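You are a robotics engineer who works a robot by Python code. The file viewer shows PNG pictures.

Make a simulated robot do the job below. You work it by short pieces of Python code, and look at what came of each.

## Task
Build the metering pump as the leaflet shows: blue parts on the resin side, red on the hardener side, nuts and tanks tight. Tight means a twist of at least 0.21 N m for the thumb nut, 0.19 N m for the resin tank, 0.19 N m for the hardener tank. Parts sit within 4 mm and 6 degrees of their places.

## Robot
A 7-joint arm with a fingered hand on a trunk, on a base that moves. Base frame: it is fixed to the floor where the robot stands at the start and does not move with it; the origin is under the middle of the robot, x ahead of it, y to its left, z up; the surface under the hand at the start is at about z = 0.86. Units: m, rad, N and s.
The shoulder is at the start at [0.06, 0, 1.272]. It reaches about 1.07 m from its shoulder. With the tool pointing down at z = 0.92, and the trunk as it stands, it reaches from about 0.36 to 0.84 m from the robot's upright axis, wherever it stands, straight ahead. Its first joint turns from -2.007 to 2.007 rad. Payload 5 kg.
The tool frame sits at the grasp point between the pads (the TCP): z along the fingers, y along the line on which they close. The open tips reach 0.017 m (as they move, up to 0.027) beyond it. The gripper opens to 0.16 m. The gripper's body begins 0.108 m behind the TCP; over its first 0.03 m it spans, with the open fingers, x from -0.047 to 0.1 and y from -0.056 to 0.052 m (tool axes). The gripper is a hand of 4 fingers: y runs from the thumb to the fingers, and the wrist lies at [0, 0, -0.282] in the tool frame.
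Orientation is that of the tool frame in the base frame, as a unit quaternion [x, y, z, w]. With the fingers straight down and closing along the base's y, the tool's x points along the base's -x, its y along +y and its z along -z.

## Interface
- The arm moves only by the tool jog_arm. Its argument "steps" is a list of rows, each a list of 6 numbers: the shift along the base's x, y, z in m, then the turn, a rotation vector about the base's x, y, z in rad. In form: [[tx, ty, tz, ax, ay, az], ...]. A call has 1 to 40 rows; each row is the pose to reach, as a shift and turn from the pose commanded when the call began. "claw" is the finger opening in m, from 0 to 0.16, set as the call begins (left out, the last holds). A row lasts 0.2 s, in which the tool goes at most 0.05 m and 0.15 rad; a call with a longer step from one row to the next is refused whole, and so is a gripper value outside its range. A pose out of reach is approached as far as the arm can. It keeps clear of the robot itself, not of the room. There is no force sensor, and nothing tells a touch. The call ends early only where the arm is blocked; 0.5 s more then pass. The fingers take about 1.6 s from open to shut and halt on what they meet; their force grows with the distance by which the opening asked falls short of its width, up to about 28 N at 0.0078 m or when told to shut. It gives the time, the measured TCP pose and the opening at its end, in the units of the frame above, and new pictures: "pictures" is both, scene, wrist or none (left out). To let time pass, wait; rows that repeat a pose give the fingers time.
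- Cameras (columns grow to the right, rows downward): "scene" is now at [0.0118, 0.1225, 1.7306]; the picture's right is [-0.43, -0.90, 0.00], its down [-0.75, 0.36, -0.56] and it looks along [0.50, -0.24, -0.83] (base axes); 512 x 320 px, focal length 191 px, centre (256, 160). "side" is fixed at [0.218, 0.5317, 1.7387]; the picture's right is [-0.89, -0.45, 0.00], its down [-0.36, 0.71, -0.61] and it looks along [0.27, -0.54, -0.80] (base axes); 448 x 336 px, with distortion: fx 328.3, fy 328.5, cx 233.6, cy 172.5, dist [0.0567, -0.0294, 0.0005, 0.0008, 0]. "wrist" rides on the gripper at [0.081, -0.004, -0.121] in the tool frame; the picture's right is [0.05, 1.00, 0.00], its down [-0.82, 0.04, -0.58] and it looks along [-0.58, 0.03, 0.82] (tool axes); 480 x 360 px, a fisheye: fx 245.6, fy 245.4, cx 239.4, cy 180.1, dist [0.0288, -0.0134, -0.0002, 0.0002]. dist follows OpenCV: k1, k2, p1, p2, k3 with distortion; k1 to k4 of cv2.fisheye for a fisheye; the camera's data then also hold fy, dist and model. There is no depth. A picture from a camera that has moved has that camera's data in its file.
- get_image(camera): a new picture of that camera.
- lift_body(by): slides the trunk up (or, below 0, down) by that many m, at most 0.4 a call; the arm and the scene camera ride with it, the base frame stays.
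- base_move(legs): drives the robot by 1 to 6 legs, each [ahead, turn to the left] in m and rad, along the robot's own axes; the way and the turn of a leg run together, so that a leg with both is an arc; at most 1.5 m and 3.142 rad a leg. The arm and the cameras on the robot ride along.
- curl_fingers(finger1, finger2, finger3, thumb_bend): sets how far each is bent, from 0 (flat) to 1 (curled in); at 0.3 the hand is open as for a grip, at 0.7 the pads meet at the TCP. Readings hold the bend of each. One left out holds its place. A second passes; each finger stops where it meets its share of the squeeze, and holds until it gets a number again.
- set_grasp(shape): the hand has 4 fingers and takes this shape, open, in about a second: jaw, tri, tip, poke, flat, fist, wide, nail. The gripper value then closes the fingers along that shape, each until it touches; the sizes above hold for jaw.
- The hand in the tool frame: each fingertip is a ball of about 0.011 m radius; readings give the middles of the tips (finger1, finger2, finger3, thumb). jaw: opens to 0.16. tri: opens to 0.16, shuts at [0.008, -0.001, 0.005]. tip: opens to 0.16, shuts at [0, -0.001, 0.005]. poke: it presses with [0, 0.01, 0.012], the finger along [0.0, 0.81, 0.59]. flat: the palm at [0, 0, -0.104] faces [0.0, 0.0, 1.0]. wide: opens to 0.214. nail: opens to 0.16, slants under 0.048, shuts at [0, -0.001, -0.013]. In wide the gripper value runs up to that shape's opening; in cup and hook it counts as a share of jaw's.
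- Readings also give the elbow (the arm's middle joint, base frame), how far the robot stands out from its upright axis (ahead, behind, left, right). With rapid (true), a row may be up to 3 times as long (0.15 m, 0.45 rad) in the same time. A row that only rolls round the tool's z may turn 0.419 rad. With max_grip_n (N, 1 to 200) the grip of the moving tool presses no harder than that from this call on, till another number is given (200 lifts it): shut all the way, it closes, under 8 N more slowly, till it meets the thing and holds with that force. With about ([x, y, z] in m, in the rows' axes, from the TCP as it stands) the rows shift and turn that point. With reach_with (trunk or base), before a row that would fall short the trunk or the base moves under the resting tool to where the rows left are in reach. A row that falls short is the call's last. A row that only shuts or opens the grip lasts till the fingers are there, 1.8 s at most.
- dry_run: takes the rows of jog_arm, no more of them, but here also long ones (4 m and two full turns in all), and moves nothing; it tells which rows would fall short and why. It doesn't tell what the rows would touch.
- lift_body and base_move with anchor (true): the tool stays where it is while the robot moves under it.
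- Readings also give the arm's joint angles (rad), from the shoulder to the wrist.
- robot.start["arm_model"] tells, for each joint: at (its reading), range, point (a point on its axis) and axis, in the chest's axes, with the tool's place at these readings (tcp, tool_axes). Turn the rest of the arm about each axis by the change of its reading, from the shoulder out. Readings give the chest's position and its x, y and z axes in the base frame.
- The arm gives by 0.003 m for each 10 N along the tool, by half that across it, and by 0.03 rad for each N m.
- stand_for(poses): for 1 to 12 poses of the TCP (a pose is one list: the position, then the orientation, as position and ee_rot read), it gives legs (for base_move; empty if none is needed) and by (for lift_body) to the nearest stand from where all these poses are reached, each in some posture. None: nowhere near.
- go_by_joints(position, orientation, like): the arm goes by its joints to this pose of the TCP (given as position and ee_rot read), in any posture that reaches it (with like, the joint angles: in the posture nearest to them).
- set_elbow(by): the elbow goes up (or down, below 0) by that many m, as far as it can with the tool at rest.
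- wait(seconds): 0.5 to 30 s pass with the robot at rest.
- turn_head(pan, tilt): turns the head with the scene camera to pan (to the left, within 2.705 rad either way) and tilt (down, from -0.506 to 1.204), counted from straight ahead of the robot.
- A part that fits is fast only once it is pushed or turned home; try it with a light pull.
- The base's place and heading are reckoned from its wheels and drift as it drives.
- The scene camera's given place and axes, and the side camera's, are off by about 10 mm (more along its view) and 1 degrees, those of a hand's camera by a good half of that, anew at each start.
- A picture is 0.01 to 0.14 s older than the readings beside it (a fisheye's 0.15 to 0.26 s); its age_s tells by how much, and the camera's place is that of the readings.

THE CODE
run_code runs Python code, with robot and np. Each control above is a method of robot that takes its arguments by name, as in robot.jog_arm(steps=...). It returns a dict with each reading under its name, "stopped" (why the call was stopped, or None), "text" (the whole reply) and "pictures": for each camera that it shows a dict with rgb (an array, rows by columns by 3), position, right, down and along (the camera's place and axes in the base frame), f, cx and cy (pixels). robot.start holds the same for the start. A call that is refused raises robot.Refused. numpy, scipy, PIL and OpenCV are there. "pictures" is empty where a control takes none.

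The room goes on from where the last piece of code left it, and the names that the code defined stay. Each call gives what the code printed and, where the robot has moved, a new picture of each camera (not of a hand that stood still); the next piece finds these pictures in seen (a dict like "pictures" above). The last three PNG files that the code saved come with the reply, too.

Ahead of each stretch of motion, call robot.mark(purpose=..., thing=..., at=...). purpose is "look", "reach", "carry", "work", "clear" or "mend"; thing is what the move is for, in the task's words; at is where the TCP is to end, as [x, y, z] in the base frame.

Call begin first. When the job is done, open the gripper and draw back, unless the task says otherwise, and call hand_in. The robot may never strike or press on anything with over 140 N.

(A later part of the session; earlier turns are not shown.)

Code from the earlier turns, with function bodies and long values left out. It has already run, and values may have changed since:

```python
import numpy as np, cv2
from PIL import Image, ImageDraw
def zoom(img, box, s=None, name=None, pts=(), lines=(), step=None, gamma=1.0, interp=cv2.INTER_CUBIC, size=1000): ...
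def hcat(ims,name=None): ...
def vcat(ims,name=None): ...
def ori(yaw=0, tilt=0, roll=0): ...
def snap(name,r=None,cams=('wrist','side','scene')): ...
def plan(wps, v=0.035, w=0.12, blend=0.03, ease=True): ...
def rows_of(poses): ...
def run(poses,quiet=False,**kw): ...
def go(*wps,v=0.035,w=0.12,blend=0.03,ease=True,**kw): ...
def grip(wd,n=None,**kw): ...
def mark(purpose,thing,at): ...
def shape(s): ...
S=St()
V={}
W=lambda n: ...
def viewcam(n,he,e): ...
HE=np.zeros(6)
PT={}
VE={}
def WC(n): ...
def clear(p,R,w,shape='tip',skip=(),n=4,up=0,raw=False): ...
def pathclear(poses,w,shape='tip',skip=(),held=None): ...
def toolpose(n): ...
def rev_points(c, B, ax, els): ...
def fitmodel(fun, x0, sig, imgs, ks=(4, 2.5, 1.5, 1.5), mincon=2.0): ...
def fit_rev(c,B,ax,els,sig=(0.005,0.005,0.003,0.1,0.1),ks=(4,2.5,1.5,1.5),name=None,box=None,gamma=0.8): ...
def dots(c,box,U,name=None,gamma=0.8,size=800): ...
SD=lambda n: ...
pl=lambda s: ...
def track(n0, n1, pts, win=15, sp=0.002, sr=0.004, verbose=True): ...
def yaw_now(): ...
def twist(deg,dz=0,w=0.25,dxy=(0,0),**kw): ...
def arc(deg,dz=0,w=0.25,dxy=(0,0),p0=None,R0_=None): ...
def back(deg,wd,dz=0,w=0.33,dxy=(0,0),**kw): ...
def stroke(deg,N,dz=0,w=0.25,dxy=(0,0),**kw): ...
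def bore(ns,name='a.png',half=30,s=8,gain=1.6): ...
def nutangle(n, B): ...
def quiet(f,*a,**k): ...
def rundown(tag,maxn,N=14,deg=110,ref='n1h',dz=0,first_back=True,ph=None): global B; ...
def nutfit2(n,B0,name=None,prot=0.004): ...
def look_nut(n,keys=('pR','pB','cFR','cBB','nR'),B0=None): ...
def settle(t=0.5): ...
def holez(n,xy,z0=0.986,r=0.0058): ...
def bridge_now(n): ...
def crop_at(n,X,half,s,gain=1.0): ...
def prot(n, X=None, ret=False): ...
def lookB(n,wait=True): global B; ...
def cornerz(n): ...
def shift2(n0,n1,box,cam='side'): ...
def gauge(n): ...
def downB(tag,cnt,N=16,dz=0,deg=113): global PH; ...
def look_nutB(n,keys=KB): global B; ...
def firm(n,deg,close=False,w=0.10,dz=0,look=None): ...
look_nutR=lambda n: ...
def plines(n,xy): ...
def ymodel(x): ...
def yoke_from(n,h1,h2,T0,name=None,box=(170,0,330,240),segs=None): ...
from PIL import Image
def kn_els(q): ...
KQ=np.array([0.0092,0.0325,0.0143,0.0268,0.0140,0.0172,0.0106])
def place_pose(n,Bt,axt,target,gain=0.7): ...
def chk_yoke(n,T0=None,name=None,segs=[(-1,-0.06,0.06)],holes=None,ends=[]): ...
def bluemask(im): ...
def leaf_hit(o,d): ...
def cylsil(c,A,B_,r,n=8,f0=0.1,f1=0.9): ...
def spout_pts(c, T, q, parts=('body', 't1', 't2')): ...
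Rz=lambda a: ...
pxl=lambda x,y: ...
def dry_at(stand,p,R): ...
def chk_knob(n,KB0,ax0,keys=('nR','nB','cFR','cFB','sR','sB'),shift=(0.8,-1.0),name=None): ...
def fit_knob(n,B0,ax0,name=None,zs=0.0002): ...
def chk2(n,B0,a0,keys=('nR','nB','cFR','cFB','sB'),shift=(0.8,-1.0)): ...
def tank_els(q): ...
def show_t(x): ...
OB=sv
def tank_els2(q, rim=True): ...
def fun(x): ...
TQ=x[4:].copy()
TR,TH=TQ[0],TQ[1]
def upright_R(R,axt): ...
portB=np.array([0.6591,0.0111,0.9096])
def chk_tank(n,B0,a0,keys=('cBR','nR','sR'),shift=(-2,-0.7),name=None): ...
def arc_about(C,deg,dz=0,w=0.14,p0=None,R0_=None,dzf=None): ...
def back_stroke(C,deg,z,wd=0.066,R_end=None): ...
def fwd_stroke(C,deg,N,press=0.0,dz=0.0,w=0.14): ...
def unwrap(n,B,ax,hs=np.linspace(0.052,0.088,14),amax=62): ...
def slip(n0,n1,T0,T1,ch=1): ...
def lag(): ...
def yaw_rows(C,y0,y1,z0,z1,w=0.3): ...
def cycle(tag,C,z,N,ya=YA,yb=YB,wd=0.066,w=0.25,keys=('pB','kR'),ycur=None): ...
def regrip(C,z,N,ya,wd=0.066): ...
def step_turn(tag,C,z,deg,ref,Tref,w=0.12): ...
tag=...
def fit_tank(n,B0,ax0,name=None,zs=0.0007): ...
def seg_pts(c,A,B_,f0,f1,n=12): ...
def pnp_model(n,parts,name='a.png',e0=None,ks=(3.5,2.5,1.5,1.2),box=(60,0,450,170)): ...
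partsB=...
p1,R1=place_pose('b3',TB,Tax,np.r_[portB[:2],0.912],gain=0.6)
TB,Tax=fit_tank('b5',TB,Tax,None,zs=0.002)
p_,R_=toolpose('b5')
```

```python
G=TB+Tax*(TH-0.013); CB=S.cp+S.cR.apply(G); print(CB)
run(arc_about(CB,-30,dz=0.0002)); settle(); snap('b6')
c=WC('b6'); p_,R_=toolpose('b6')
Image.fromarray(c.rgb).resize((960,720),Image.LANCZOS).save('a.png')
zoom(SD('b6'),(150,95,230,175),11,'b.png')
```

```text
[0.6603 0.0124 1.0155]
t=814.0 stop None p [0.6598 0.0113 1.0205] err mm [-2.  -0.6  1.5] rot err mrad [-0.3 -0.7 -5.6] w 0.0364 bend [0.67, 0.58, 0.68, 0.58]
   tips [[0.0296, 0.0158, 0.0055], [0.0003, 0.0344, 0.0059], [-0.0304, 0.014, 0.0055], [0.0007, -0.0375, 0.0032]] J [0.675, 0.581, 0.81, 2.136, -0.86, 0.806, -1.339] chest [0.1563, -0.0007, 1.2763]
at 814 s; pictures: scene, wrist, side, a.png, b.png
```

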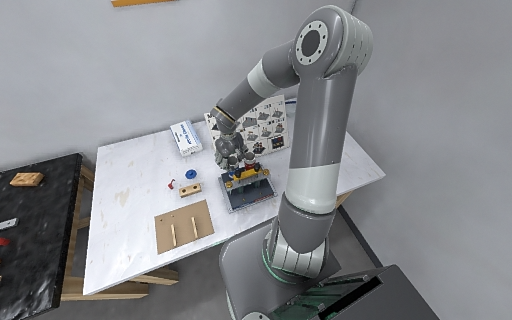

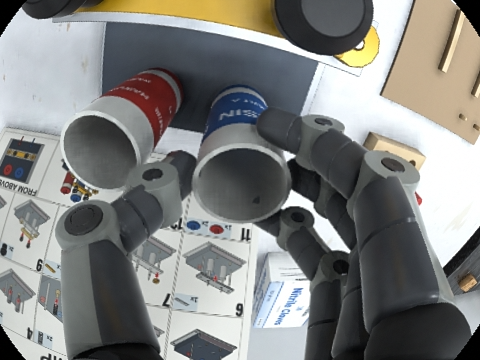

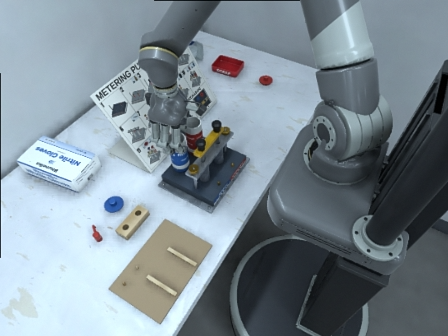

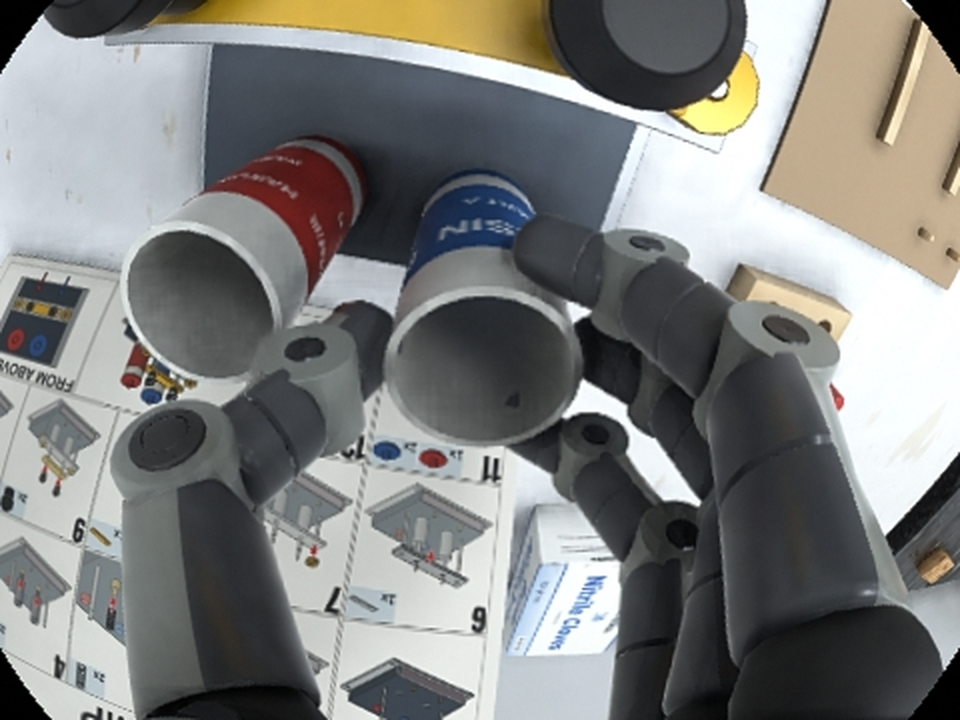

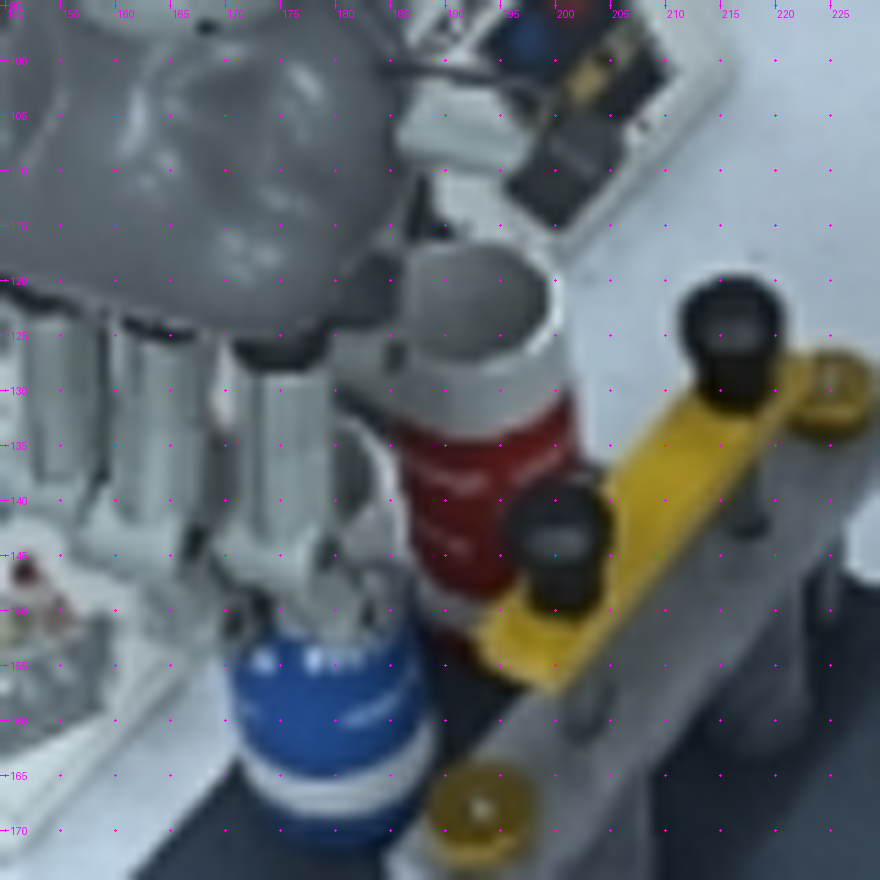

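```python
run(arc_about(CB,-80,dz=0.0001)); settle(); snap('b7')
CBc=np.array([0.6610,0.0120]); ZB=1.0208
def back_lift(C,z,y0,ya,wd=0.066,lift=0.026):
    rows=yaw_rows(C,y0,ya,z,z,0.26); out=[]
    for p,R in rows:
        y=np.degrees((R*ori(0).inv()).as_rotvec()[2]); h=lift*np.clip(min((y-y0)/34,(ya-y)/20),0,1)
        out.append((p+[0,0,h],R))
    return [(S.cp,S.cR)]*2+[(np.r_[C[:2],z],ori(y0))]+out
def cycleB(tag,z,N,press=0.0,ya=40,yb=-72,w=0.25):
    C=CBc; poses=back_lift(C,z,yaw_now(),ya)
    run(poses,claw=0.066,quiet=True)
    if S.r['stopped']: return None
    quiet(grip,0.0,N); run([(S.cp,S.cR)]*3,quiet=True); snap(tag+'s',cams=('wrist','side')); l0=lag(); b0=S.r['bend']
    run(yaw_rows(C,ya,yb,z-press,z-press-0.0006,w)+[(np.r_[C[:2],z-press-0.0006],ori(yb))],quiet=True); snap(tag,cams=('wrist','side'))
    B0=np.array([0,0,0.1155]); T0=quiet(fit_tank,tag+'s',B0,[0,0,-1],None,0.004); T1=quiet(fit_tank,tag,B0,[0,0,-1],None,0.004)
    print(tag,'t %.0f'%S.r['clock'],'lag %.1f -> %.1f'%(l0,lag()),'slip',slip(tag+'s',tag,T0,T1,0),'in tool',T0[0].round(4),T1[0].round(4),'z cmd-foot %.4f'%(S.cp[2]-T1[0][2]),'err',np.round((S.p-S.cp)*1000,1),b0,S.r['bend'],shift2('b7',tag,(170,135,188,160)))
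    return T0,T1
poses=back_lift(CBc,ZB,yaw_now(),40); print(pathclear([(p+[-0.0015,-0.001,-0.001],R) for p,R in poses],0.062,'jaw',skip=('port',)))
Image.fromarray(W('b7').rgb).resize((960,720),Image.LANCZOS).save('a.png')
zoom(SD('b7'),(150,95,230,175),11,'b.png')
```

```text
t=817.1 stop None p [0.6609 0.0108 1.0199] err mm [ 0.9 -0.   0.8] rot err mrad [ 2.3 -6.2 -3.2] w 0.0364 bend [0.67, 0.58, 0.68, 0.58]
   tips [[0.0306, 0.0171, 0.0068], [0.0003, 0.0344, 0.0059], [-0.03, 0.0156, 0.0061], [-0.0003, -0.0366, 0.0038]] J [0.442, 0.475, 0.524, 2.155, -0.585, 0.684, -0.112] chest [0.1575, -0.0008, 1.276]
yoke/f1@11 7 knobB/f1@11 8 tankRi/th_tip@7 9 knobBt/th@0 12 plBt/f1@11 21 of 12 rows
at 818 s; pictures: scene, wrist, side, a.png, b.png
```

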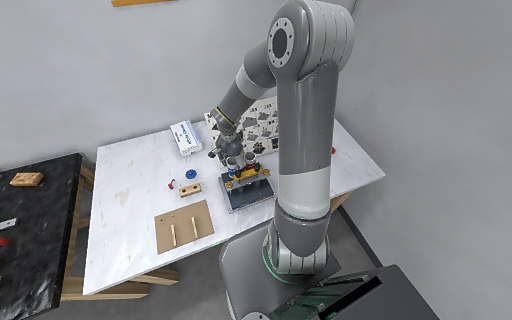

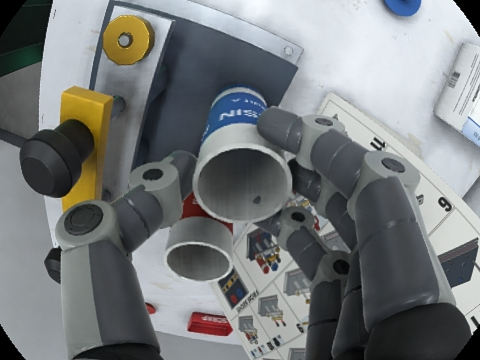

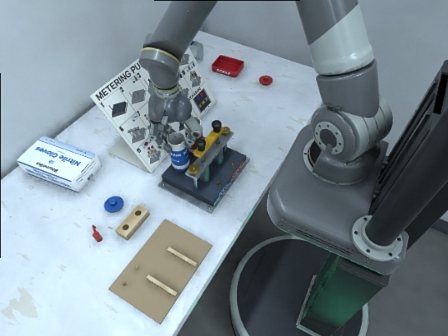

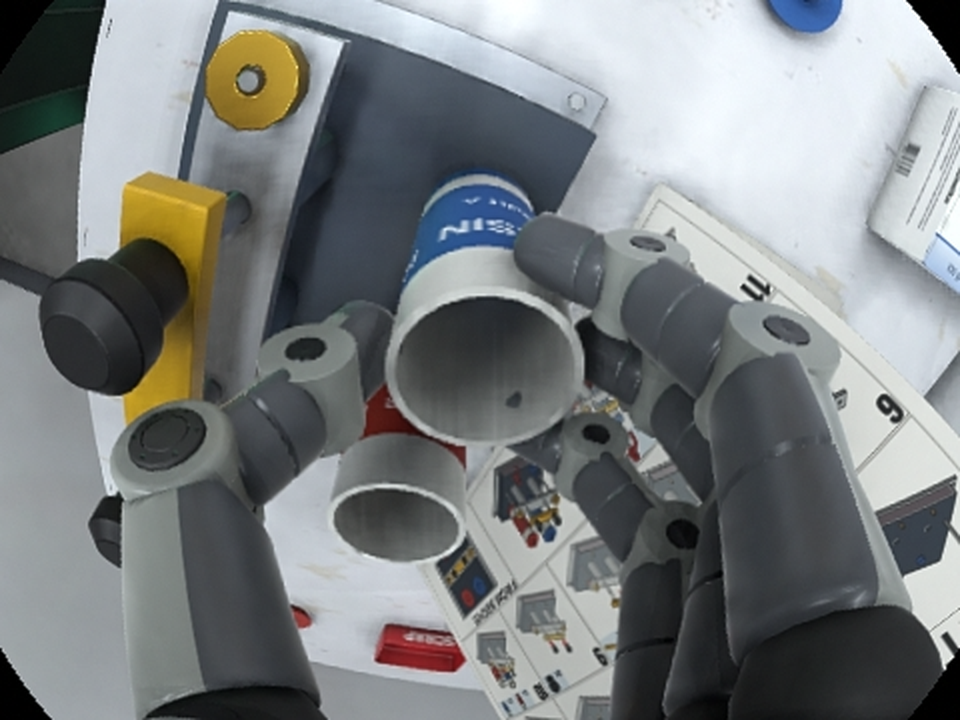

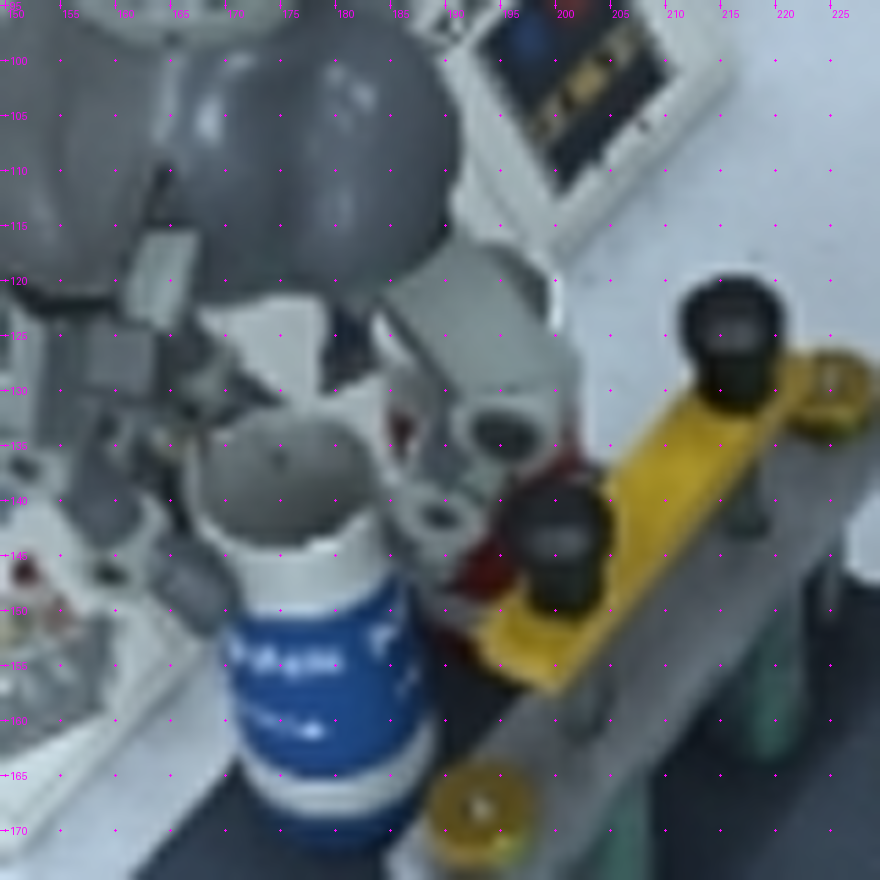

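```python
z=ZB
for i in range(3):
    tag='ba%d'%i
    o=cycleB(tag,z,9,press=0.0012 if i==0 else 0)
    if o is None: break
    T0,T1=o; s_=slip(tag+'s',tag,T0,T1,0)
    if abs(s_[0])>12 or s_[1]<0.5 or lag()>4 or S.r['stopped']: break
hcat([zoom(WC(n),(180,70,300,235),4,step=0) for n in(tag+'s',tag)],'a.png')
hcat([zoom(SD(n),(160,125,200,180),8,step=0) for n in('b7',tag)],'b.png')
```

```text
Traceback (most recent call last):
  File "code297", line 5, in <module>
    o=cycleB(tag,z,9,press=0.0012 if i==0 else 0)
  File "code296", line 12, in cycleB
    run(poses,claw=0.066,quiet=True)
    ~~~^^^^^^^^^^^^^^^^^^^^^^^^^^^^^
Refused: row 5 steps farther than a row can; nothing moved
at 818 s; pictures: scene, wrist, side
```

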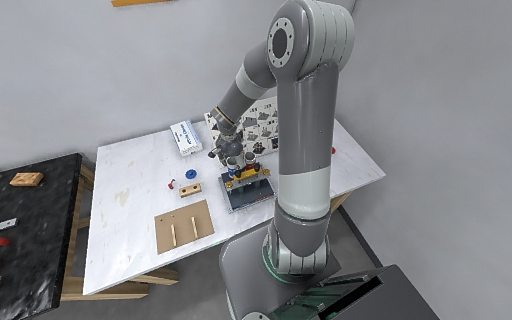

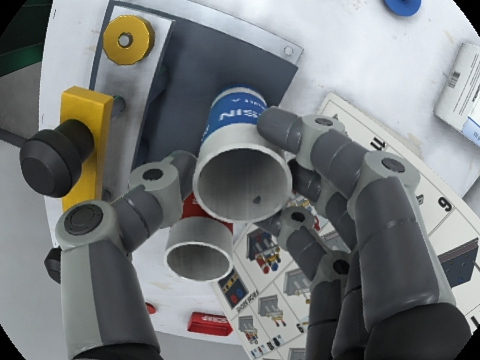

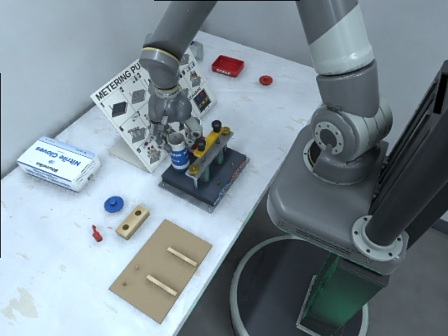

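```python
def back_lift(C,z,y0,ya,wd=0.066,lift=0.026):
    rows=yaw_rows(C,y0,ya,z,z,0.148); out=[]
    for p,R in rows:
        y=np.degrees((R*ori(0).inv()).as_rotvec()[2]); h=lift*np.clip(min((y-y0)/34,(ya-y)/22),0,1)
        out.append((p+[0,0,h],R))
    return [(S.cp,S.cR)]*2+[(np.r_[C[:2],z],ori(y0))]+out
poses=back_lift(CBc,ZB,yaw_now(),40); print(pathclear([(p+[-0.0015,-0.001,-0.001],R) for p,R in poses],0.062,'jaw',skip=('port',)))
z=ZB
for i in range(3):
    tag='ba%d'%i
    o=cycleB(tag,z,9,press=0.0012 if i==0 else 0)
    if o is None: break
    T0,T1=o; s_=slip(tag+'s',tag,T0,T1,0)
    if abs(s_[0])>12 or s_[1]<0.5 or lag()>4 or S.r['stopped']: break
hcat([zoom(WC(n),(180,70,300,235),4,step=0) for n in(tag+'s',tag)],'a.png')
hcat([zoom(SD(n),(160,125,200,180),8,step=0) for n in('b7',tag)],'b.png')
```

```text
yoke/f1@17 7 tankRi/th_tip@11 8 knobB/f1@17 8 knobBt/th@0 12 plBt/f1@17 21 of 18 rows
ba0 t 827 lag -4.0 -> -4.8 slip (0, 0.95) in tool [ 0.0005 -0.001   0.1143] [ 0.0007 -0.001   0.1137] z cmd-foot 0.9053 err [-1.2 -0.9 -0.1] [0.66, 0.58, 0.68, 0.57] [0.67, 0.59, 0.68, 0.57] [0.97 0.06 0.19]
ba1 t 837 lag -6.6 -> -7.6 slip (0, 0.93) in tool [ 0.0008 -0.0006  0.1162] [ 0.0008 -0.0003  0.1157] z cmd-foot 0.9045 err [ 0.1 -0.5 -0.3] [0.66, 0.57, 0.68, 0.57] [0.66, 0.58, 0.68, 0.58] [0.93 0.   0.31]
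ba2 t 847 lag -10.3 -> -10.4 slip (0, 0.87) in tool [-0.0012 -0.0003  0.1161] [-0.0008  0.0005  0.1155] z cmd-foot 0.9047 err [-2.8  0.1 -1.2] [0.69, 0.58, 0.65, 0.58] [0.69, 0.58, 0.65, 0.58] [0.9  0.06 0.56]
at 847 s; pictures: scene, wrist, side, a.png, b.png
```

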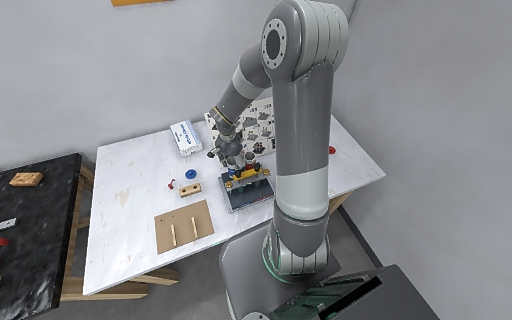

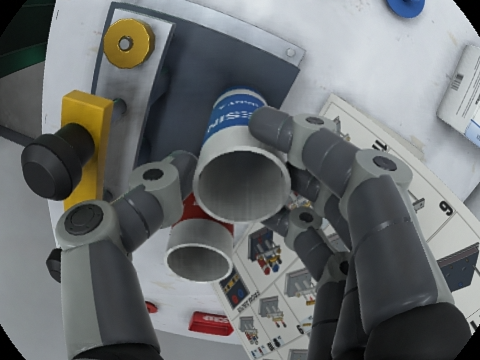

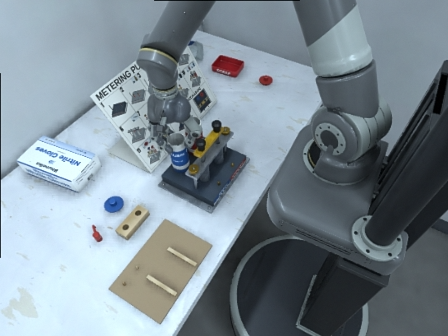

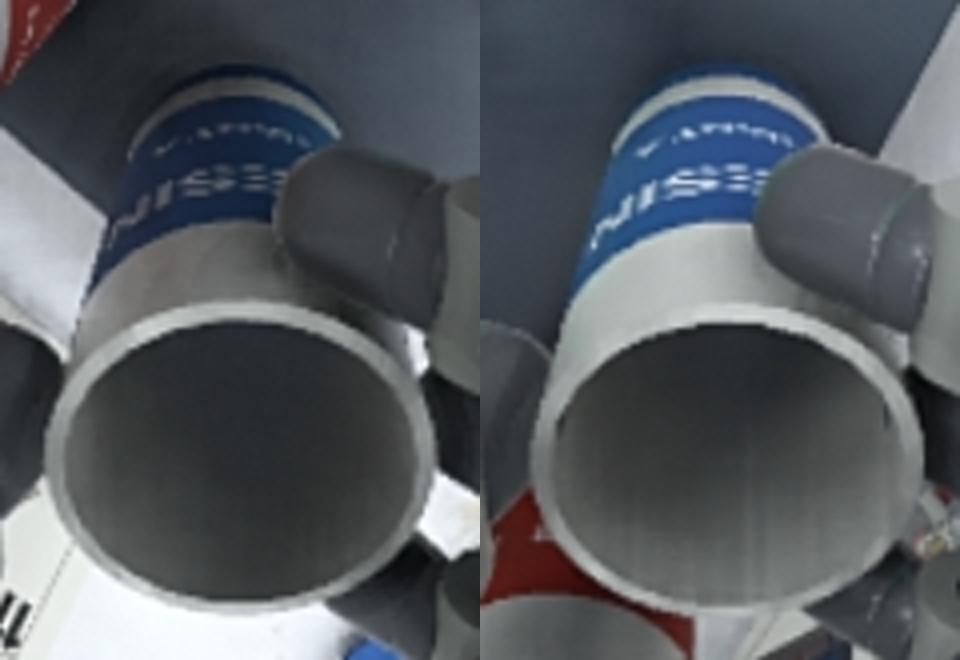

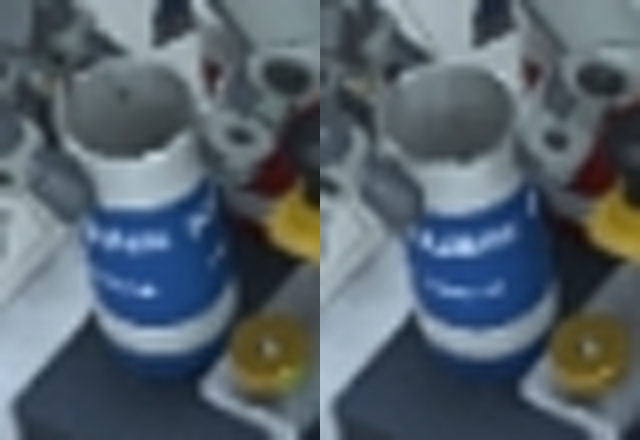

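```python
for i in range(3,10):
    tag='ba%d'%i; z-=0.0004
    o=cycleB(tag,z,9,w=0.25 if i<6 else 0.2)
    if o is None: break
    T0,T1=o; s_=slip(tag+'s',tag,T0,T1,0)
    if abs(s_[0])>12 or s_[1]<0.5 or lag()>4 or S.r['stopped']: break
hcat([zoom(WC(n),(180,70,300,235),4,step=0) for n in(tag+'s',tag)],'a.png')
hcat([zoom(SD(n),(160,125,200,180),8,step=0) for n in('b7',tag)],'b.png')
```

```text
ba3 t 857 lag -11.0 -> -8.8 slip (0, 0.93) in tool [-0.0007 -0.0003  0.1163] [-0.0003  0.0001  0.1158] z cmd-foot 0.9040 err [-3.1 -0.5 -1. ] [0.69, 0.58, 0.65, 0.58] [0.69, 0.58, 0.65, 0.58] [0.9  0.25 0.69]
ba4 t 866 lag -11.0 -> -6.0 slip (-7, 0.84) in tool [ 0.0001 -0.0008  0.1161] [-0.0011 -0.0005  0.1158] z cmd-foot 0.9036 err [-2.6  1.1 -0.8] [0.68, 0.58, 0.66, 0.57] [0.7, 0.58, 0.65, 0.58] [0.9  0.25 0.75]
ba5 t 876 lag -4.0 -> -10.4 slip (-1, 0.87) in tool [ 0.0004 -0.0005  0.1166] [-0.0001 -0.0001  0.1159] z cmd-foot 0.9031 err [-0.5 -0.4  0.1] [0.68, 0.58, 0.65, 0.57] [0.69, 0.58, 0.66, 0.58] [0.91 0.25 0.81]
ba6 t 886 lag -8.5 -> -7.6 slip (-2, 0.84) in tool [-0.0001 -0.      0.1169] [-0.0005  0.0001  0.1165] z cmd-foot 0.9021 err [-1.8  0.  -2. ] [0.68, 0.58, 0.65, 0.58] [0.69, 0.58, 0.65, 0.58] [0.91 0.38 1.  ]
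ba7 t 896 lag -4.0 -> -4.8 slip (-1, 0.84) in tool [-0.0007 -0.0011  0.1167] [-0.0006 -0.0006  0.1165] z cmd-foot 0.9017 err [-0.6  0.5 -0.3] [0.69, 0.58, 0.66, 0.57] [0.69, 0.58, 0.66, 0.58] [0.91 0.25 1.  ]
ba8 t 905 lag -8.5 -> 6.8 slip (-26, 0.88) in tool [-0.0004  0.0003  0.1173] [-0.002   0.0019  0.116 ] z cmd-foot 0.9018 err [-2.5  1.4  0.4] [0.68, 0.57, 0.66, 0.57] [0.71, 0.57, 0.64, 0.58] [0.85 0.25 1.19]
at 905 s; pictures: scene, wrist, side, a.png, b.png
```

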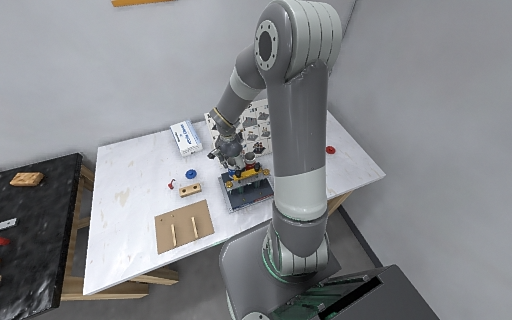

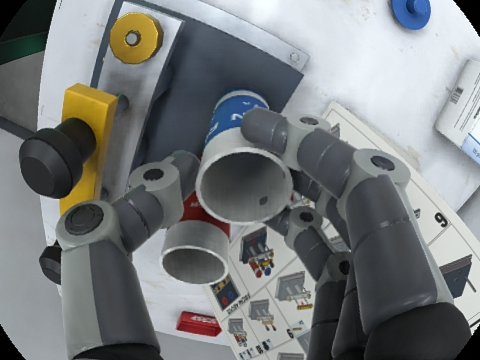

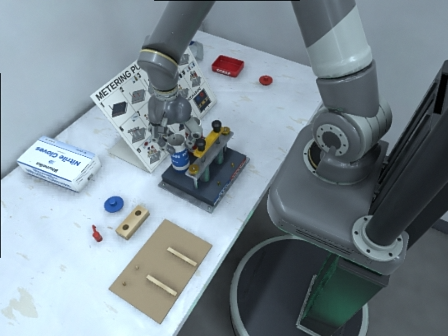

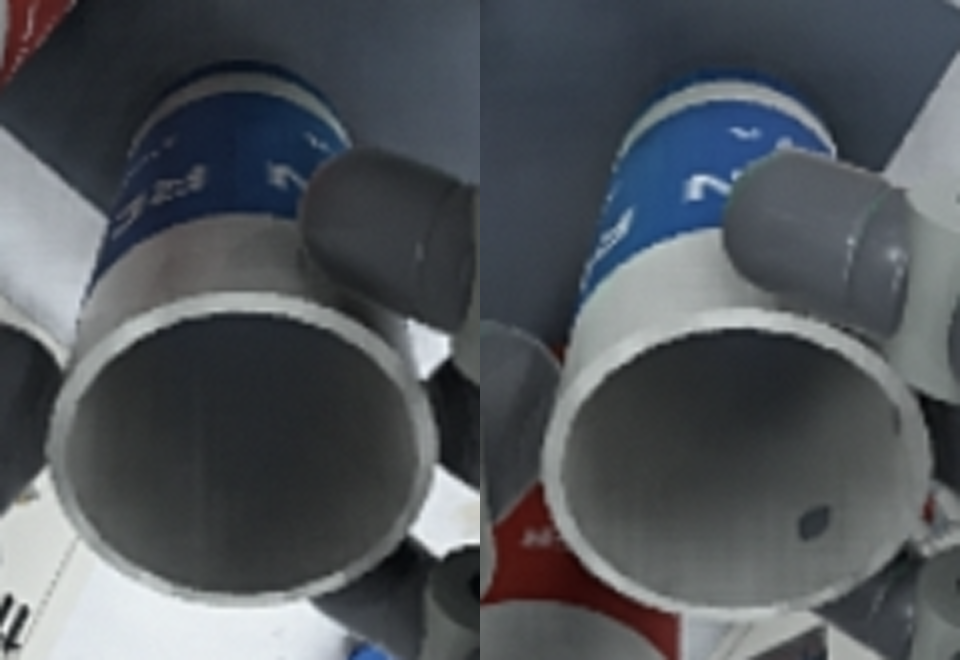

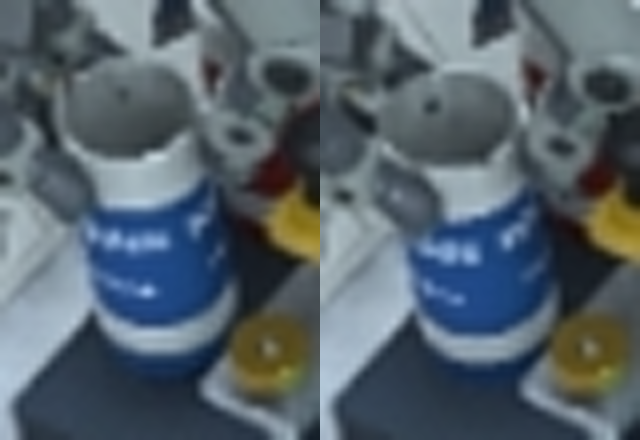

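```python
OB['tankBi']=('c',portB[0],portB[1],0.0273,0.899,1.0235)
mark('clear','resin tank',S.cp+[0,0,0.06])
quiet(grip,0.07); snap('bb9'); print('lag open',lag())
LR=np.array([0.607,-0.557,0.8855]); Rl=ori(-30)
ph=LR+[0,0,0.05]
wps=[(S.cp+[0.002,0,0.055],ori(-68)),(np.array([0.665,-0.13,1.095]),ori(-55)),(ph+[0.01,0.06,0.05],Rl),(ph,Rl)]
poses=plan(wps,v=0.042,w=0.12,blend=0.025); print(pathclear(poses,0.07,'jaw'),'|',clear(ph,Rl,0.16,'tip'))
r=robot.dry_run(steps=rows_of(poses)); print(r['text'][:200])
if 'every row' in r['text']:
    mark('reach','red lid',LR)
    run(poses); shape('tip'); snap('lr0')
    Image.fromarray(W('lr0').rgb).resize((960,720),Image.LANCZOS).save('a.png')
    zoom(SD('lr0'),(150,95,240,185),10,'b.png')
```

```text
lag open -5.956600182294416
tankBi/th_tip@0 7 knobB/th@0 13 knobBt/th@0 15 yoke/th_tip@0 18 plBt/th@0 27 of 18 rows | table/f2_tip 59 lidR/th_tip 72 tray/f3_tip 74 lidRk/th_tip 79
every row is in reach
fingertips at the last pose, as now bent (base frame): [[0.603, -0.502, 0.929], [0.628, -0.518, 0.928], [0.654, -0.533, 0.929], [0.581, -0.599, 0.931]]
t=911.5 stop None p [ 0.604  -0.5577  0.9369] err mm [-3.  -0.7  1.4] rot err mrad [ 1.   3.9 -8.6] w 0.0706 bend [0.52, 0.52, 0.52, 0.52]
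   tips [[0.0298, 0.0463, 0.006], [0.0001, 0.0464, 0.0061], [-0.0296, 0.0466, 0.006], [0.0001, -0.0485, 0.0048]] J [1.166, 1.063, 0.353, 1.237, -0.684, 1.065, -2.063] chest [0.1561, 0.0003, 1.2759]
t=912.4 stop None p [ 0.6041 -0.5577  0.9368] err mm [-2.9 -0.7  1.3] rot err mrad [ 1.   3.9 -8.6] w 0.1598 bend [0.07, 0.3, 0.07, 0.31]
   tips [[0.0297, 0.118, -0.0093], [0.0004, 0.0904, 0.0073], [-0.03, 0.1186, -0.0102], [-0.0008, -0.0885, 0.006]] J [1.166, 1.063, 0.353, 1.237, -0.684, 1.066, -2.063] chest [0.1561, 0.0002, 1.2759]
at 912 s; pictures: scene, wrist, side, a.png, b.png
```

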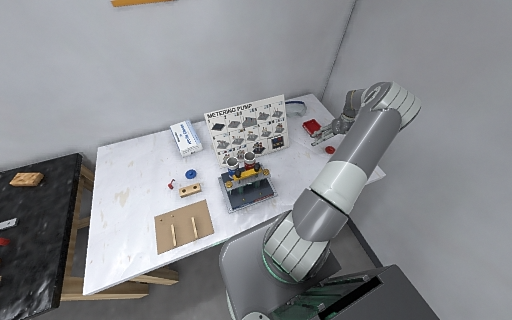

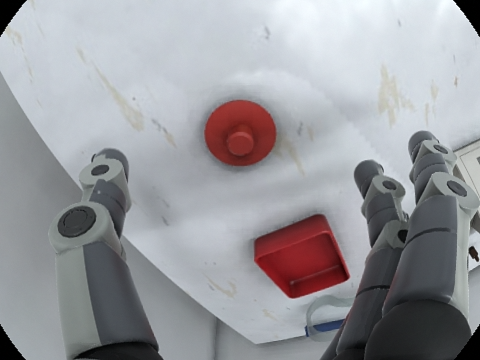

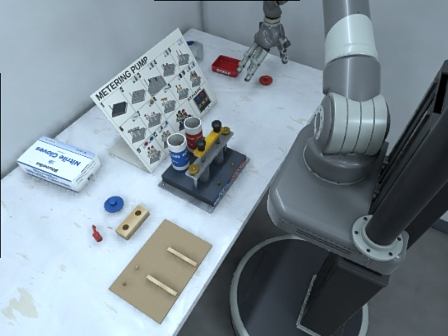

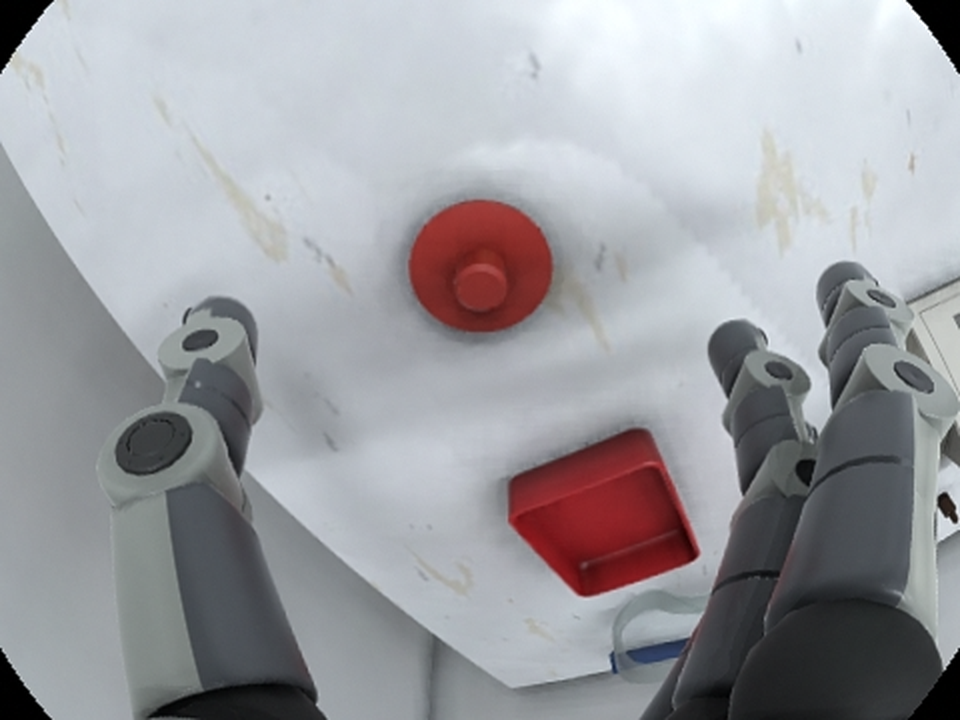

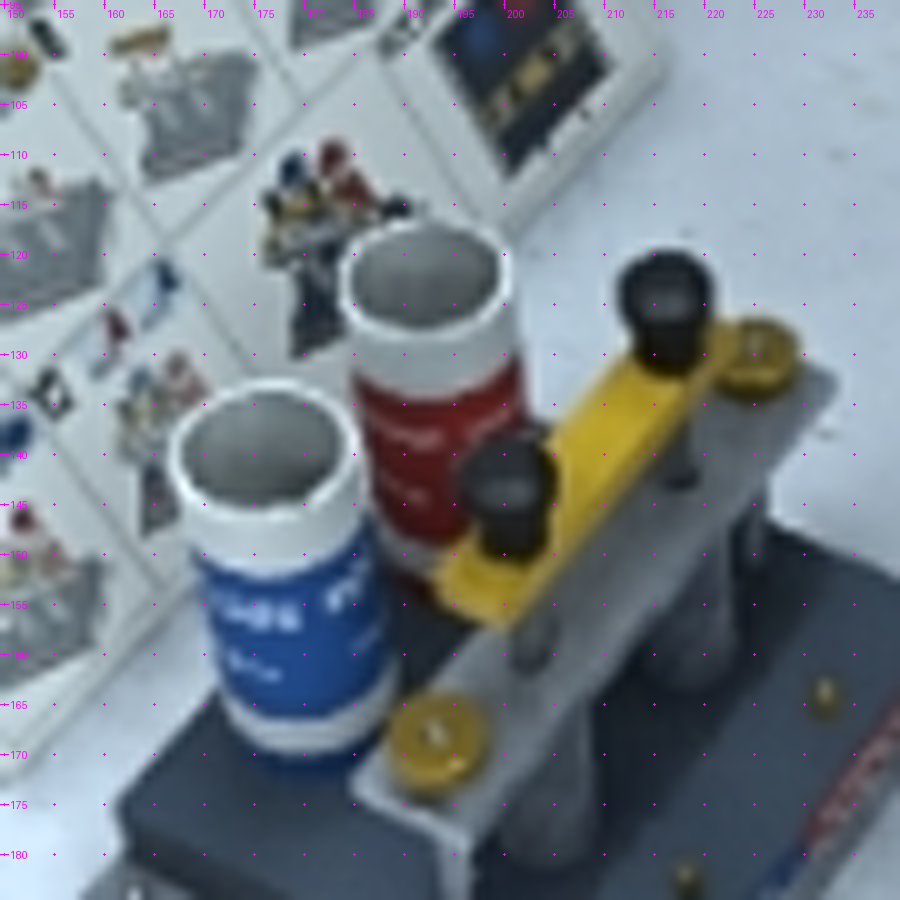

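```python
ims=[]
for n,X in(('lr0',LR),('k2g',LR),('k2a',[0.6044,-0.5589,0.88]),('b2',LR),('n2g',[0.6044,-0.5589,0.88]),('y9',[0.6044,-0.5589,0.88]),('y4',[0.7808,0.2125,0.88]),('y0',[0.7808,0.2125,0.88])):
    c=WC(n); X=np.r_[X[:2],0.872]; u=c.proj(X); d=np.linalg.norm(c.pos-X); h=0.04/d*245
    im=zoom(c,(u[0]-h,u[1]-h,u[0]+h,u[1]+h),None,size=360,gamma=0.7,step=0); ImageDraw.Draw(im).text((3,3),n+' %.3f'%d,fill=(0,0,255)); ims.append(im)
vcat([hcat(ims[:4]),hcat(ims[4:])],'a.png')
```

```text
at 912 s; pictures: a.png
```

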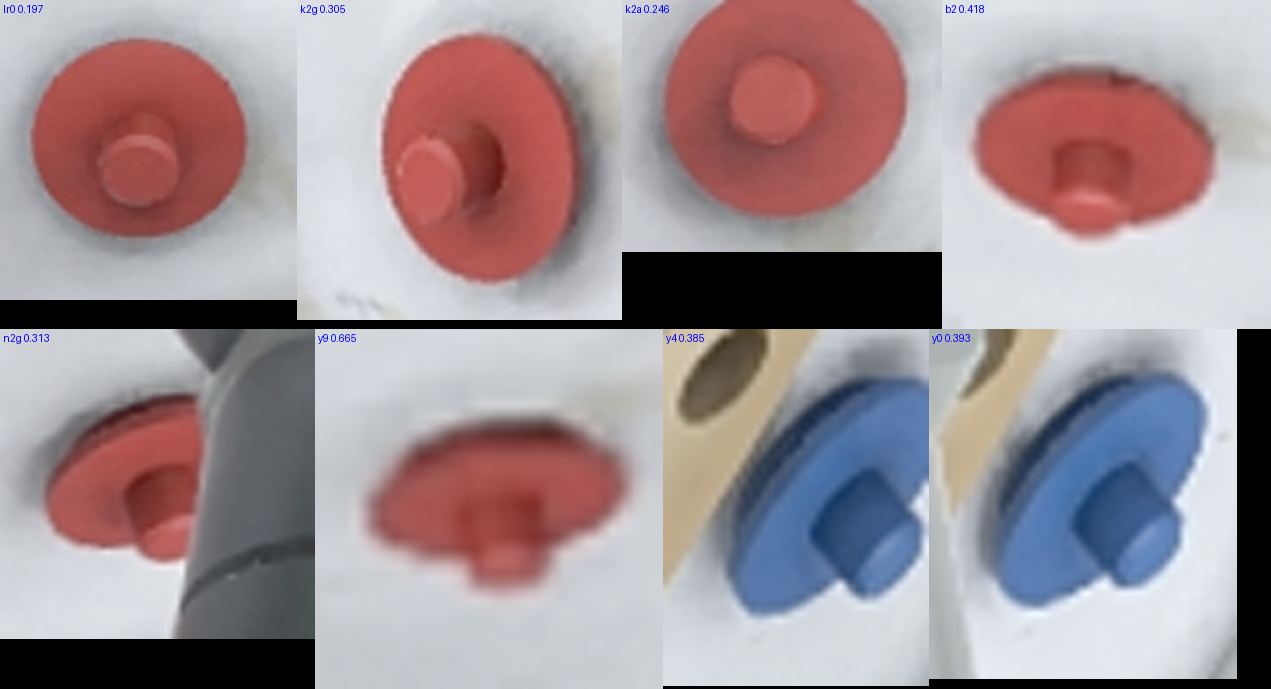

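```python
def lid_els(q,ob=False): # disc r, disc top, knob r, knob top edge z, disc bottom
    e=[('far',q[1],q[0]),('near',q[4],q[0]),('side',q[1]+0.003,q[3]-0.001,q[2]),('near',q[1],q[2]),('top',q[3]+0.0015,q[2]-0.0015)]
    return e
lv=[('lr0',0),('k2g',2),('b2',4),('y0',6)]
def fun(x): return [rev_points(WC(n),np.r_[x[i:i+2],0.8595],[0,0,1],lid_els(x[8:])) for n,i in lv]
c=WC('lr0'); X1=c.atz((240,143.5),0.887); X2=WC('k2g').atz((48,86),0.887); X3=WC('b2').atz((204,269.5),0.887); X4=WC('y0').atz((466.5,216),0.887); print(X1,X2,X3,X4)
x0=np.r_[X1[:2],X2[:2],X3[:2],X4[:2],0.029,0.011,0.0105,0.026,0.008]
x,sdv,tg,res=fitmodel(fun,x0,[.004]*8+[.002,.003,.002,.003,.003],[WC(n).rgb for n,i in lv],ks=(2.5,1.8,1.4,1.2,1.2),mincon=1.0)
print(x,np.round(sdv*1000,2),res)
ims=[dots(WC(n),(U[:,0].min()-6,U[:,1].min()-6,U[:,0].max()+6,U[:,1].max()+6),U,size=520,gamma=0.7) for (n,i),(U,_) in zip(lv,fun(x))]
vcat([hcat(ims[:2]),hcat(ims[2:])],'a.png'); LQ=x[8:].copy(); xl=x.copy()
```

```text
[ 0.6044 -0.5587  0.887 ] [ 0.6107 -0.5547  0.887 ] [ 0.6032 -0.5567  0.887 ] [0.7763 0.2174 0.887 ]
[ 0.6039 -0.5587  0.6106 -0.5554  0.6018 -0.5567  0.7759  0.2169  0.0281  0.0143  0.0097  0.0295  0.0091] [0.5  0.27 0.83 0.72 1.07 1.41 2.3  1.35 0.21 1.24 0.08 1.12 1.26] 0.22157846167168033
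at 912 s; pictures: a.png
```

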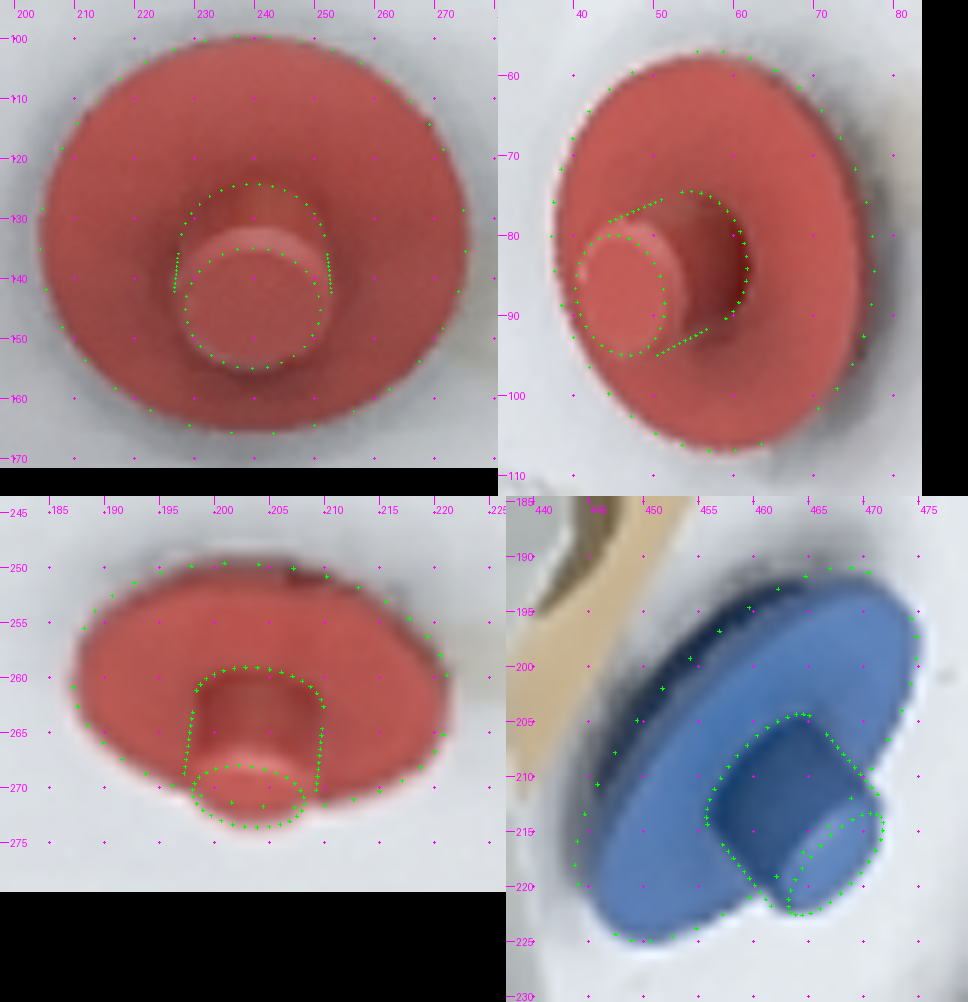

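```python
def lid_els(q,plug=False): # disc r, disc top, knob r, knob edge z, disc bottom, knob top z, top r
    e=[('far',q[1],q[0]),('near',q[4],q[0]),('side',q[1]+0.003,q[3]-0.001,q[2]),('near',q[1],q[2]),('top',q[5],q[6])]
    if plug: e+=[('near',q[1],q[0])]
    return e
def lid_pts(c,B,q,plug):
    U,N=rev_points(c,B,[0,0,1],lid_els(q,plug))
    if plug:
        U2,N2=rev_points(c,B,[0,0,1],[('near',0,0.0238)]); U=np.vstack([U,U2[4:-4]]); N=np.vstack([N,N2[4:-4]])
    return U,N
lv=[('lr0',0,False),('k2g',2,False),('y0',4,True),('y1',6,True),('k2a',8,False)]
def fun(x): return [lid_pts(WC(n),np.r_[x[i:i+2],0.8595],x[10:],pl) for n,i,pl in lv]
dz=0.0035; zt=0.8595+0.031-dz
cs_=[WC(n) for n,i,pl in lv]
tops=[cs_[0].atz(cs_[0].proj([xl[0],xl[1],0.8905]),zt),cs_[1].atz(cs_[1].proj([xl[2],xl[3],0.8905]),zt),cs_[2].atz(cs_[2].proj([xl[6],xl[7],0.8905]),zt)]
tops+=[tops[2],cs_[4].atz((184.3,24.5),zt)]
x0=np.r_[np.concatenate([t_[:2] for t_ in tops]),0.0286,0.0143-dz,0.0099,0.029-dz,0.0113-dz,0.031-dz,0.0082]
x,sdv,tg,res=fitmodel(fun,x0,[.003]*10+[.002,.003,.002,.003,.003,.003,.001],[c_.rgb for c_ in cs_],ks=(1.8,1.4,1.2,1.2,1.2),mincon=1.0)
print(x,np.round(sdv*1000,2),res)
ims=[dots(WC(n),(U[:,0].min()-6,U[:,1].min()-6,U[:,0].max()+6,U[:,1].max()+6),U,size=520,gamma=0.7) for (n,i,pl),(U,_) in zip(lv,fun(x))]
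vcat([hcat(ims[:2]),hcat(ims[2:4])],'a.png'); LQ=x[10:].copy(); xl2=x.copy()
```

```text
[ 0.6049 -0.5592  0.6088 -0.557   0.7822  0.2133  0.7834  0.2123  0.606  -0.5587  0.0287  0.0111  0.0097  0.0255  0.0072  0.0262  0.0099] [0.1  0.07 0.18 0.16 0.37 0.23 0.46 0.28 0.08 0.1  0.06 0.2  0.06 3.   0.26 0.21 0.06] 0.1461578869429681
at 912 s; pictures: a.png
```

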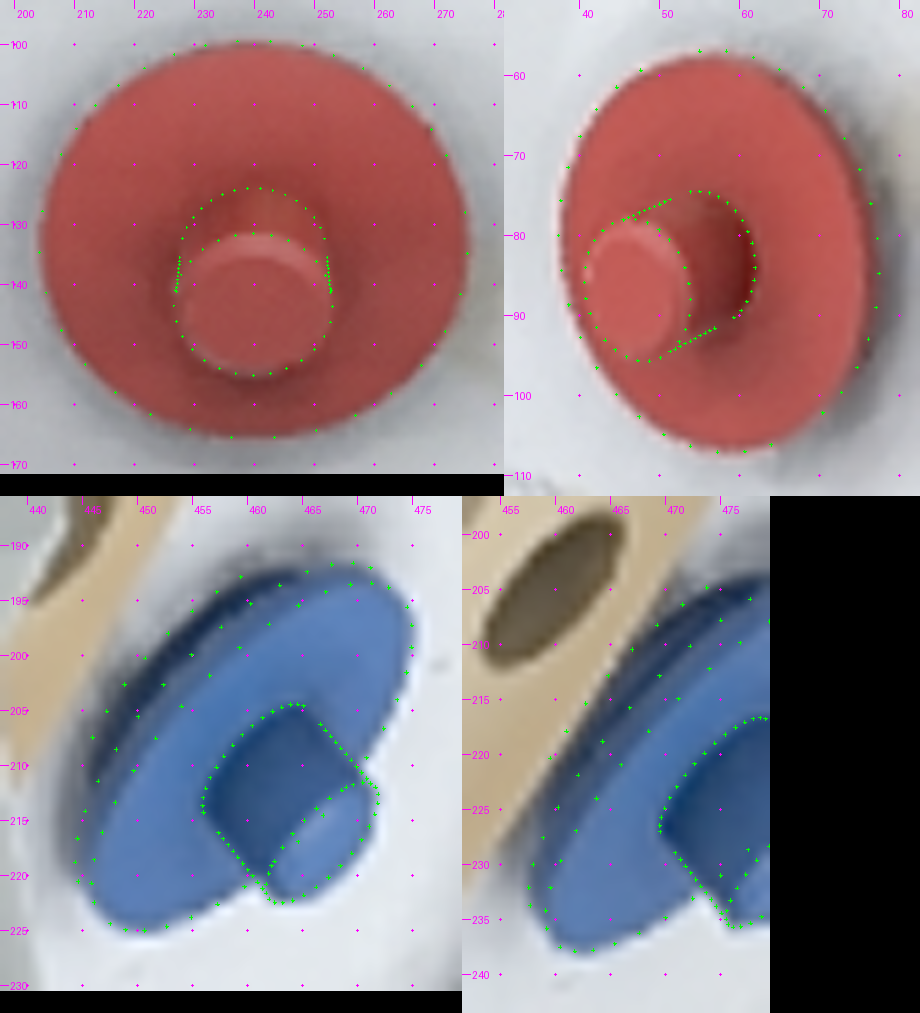

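```python
LQ=np.array([0.0287,0.0111,0.0098,0.0262,0.0072])
LEL=[('far',LQ[1],LQ[0]),('near',LQ[4],LQ[0]),('top',LQ[3],LQ[2]),('near',LQ[1],LQ[2])]
LB0=np.array([0.6049,-0.5592,0.8595])
p_,R_=toolpose('lr0'); tgt=np.r_[LB0[:2],0.8905]-Rl.apply([0,0.0005,0])
pg=V['lr0']['cp']+(tgt-p_); print(pg-S.cp)
poses=[(S.cp,S.cR)]+plan([(pg+[0,0,0.025],Rl),(pg,Rl)],v=0.009,blend=0.01)
run(poses,claw=0.036); settle(); snap('lr1')
B,ax,im=fit_rev(WC('lr1'),LB0,[0,0,1],LEL,sig=(0.003,0.003,0.002,0.002,0.002),ks=(3,2,1.5,1.2),name='a.png',gamma=0.7)
p_,R_=toolpose('lr1'); print('disc top centre in tool',R_.inv().apply(B+[0,0,LQ[1]]-p_))
```

```text
[ 0.0013 -0.0011 -0.0446]
t=916.8 stop None p [ 0.6079 -0.5585  0.8903] err mm [-0.4 -0.4 -0.6] rot err mrad [ 1.6  5.8 -8.6] w 0.0361 bend [0.01, 0.61, 0.02, 0.61]
   tips [[0.0299, 0.1249, -0.0157], [-0.0003, 0.0292, 0.0058], [-0.03, 0.1232, -0.0128], [0.0003, -0.031, 0.0033]] J [1.15, 1.148, 0.339, 1.196, -0.682, 1.014, -2.04] chest [0.1561, 0.0002, 1.2759]
fit B [ 0.6049 -0.5599  0.8602] ax [-0.0004  0.0009  1.    ] sd [0.2 0.1 0.3 2.  2.3] res 0.16
disc top centre in tool [ 0.0016 -0.      0.0185]
at 917 s; pictures: scene, wrist, side, a.png
```

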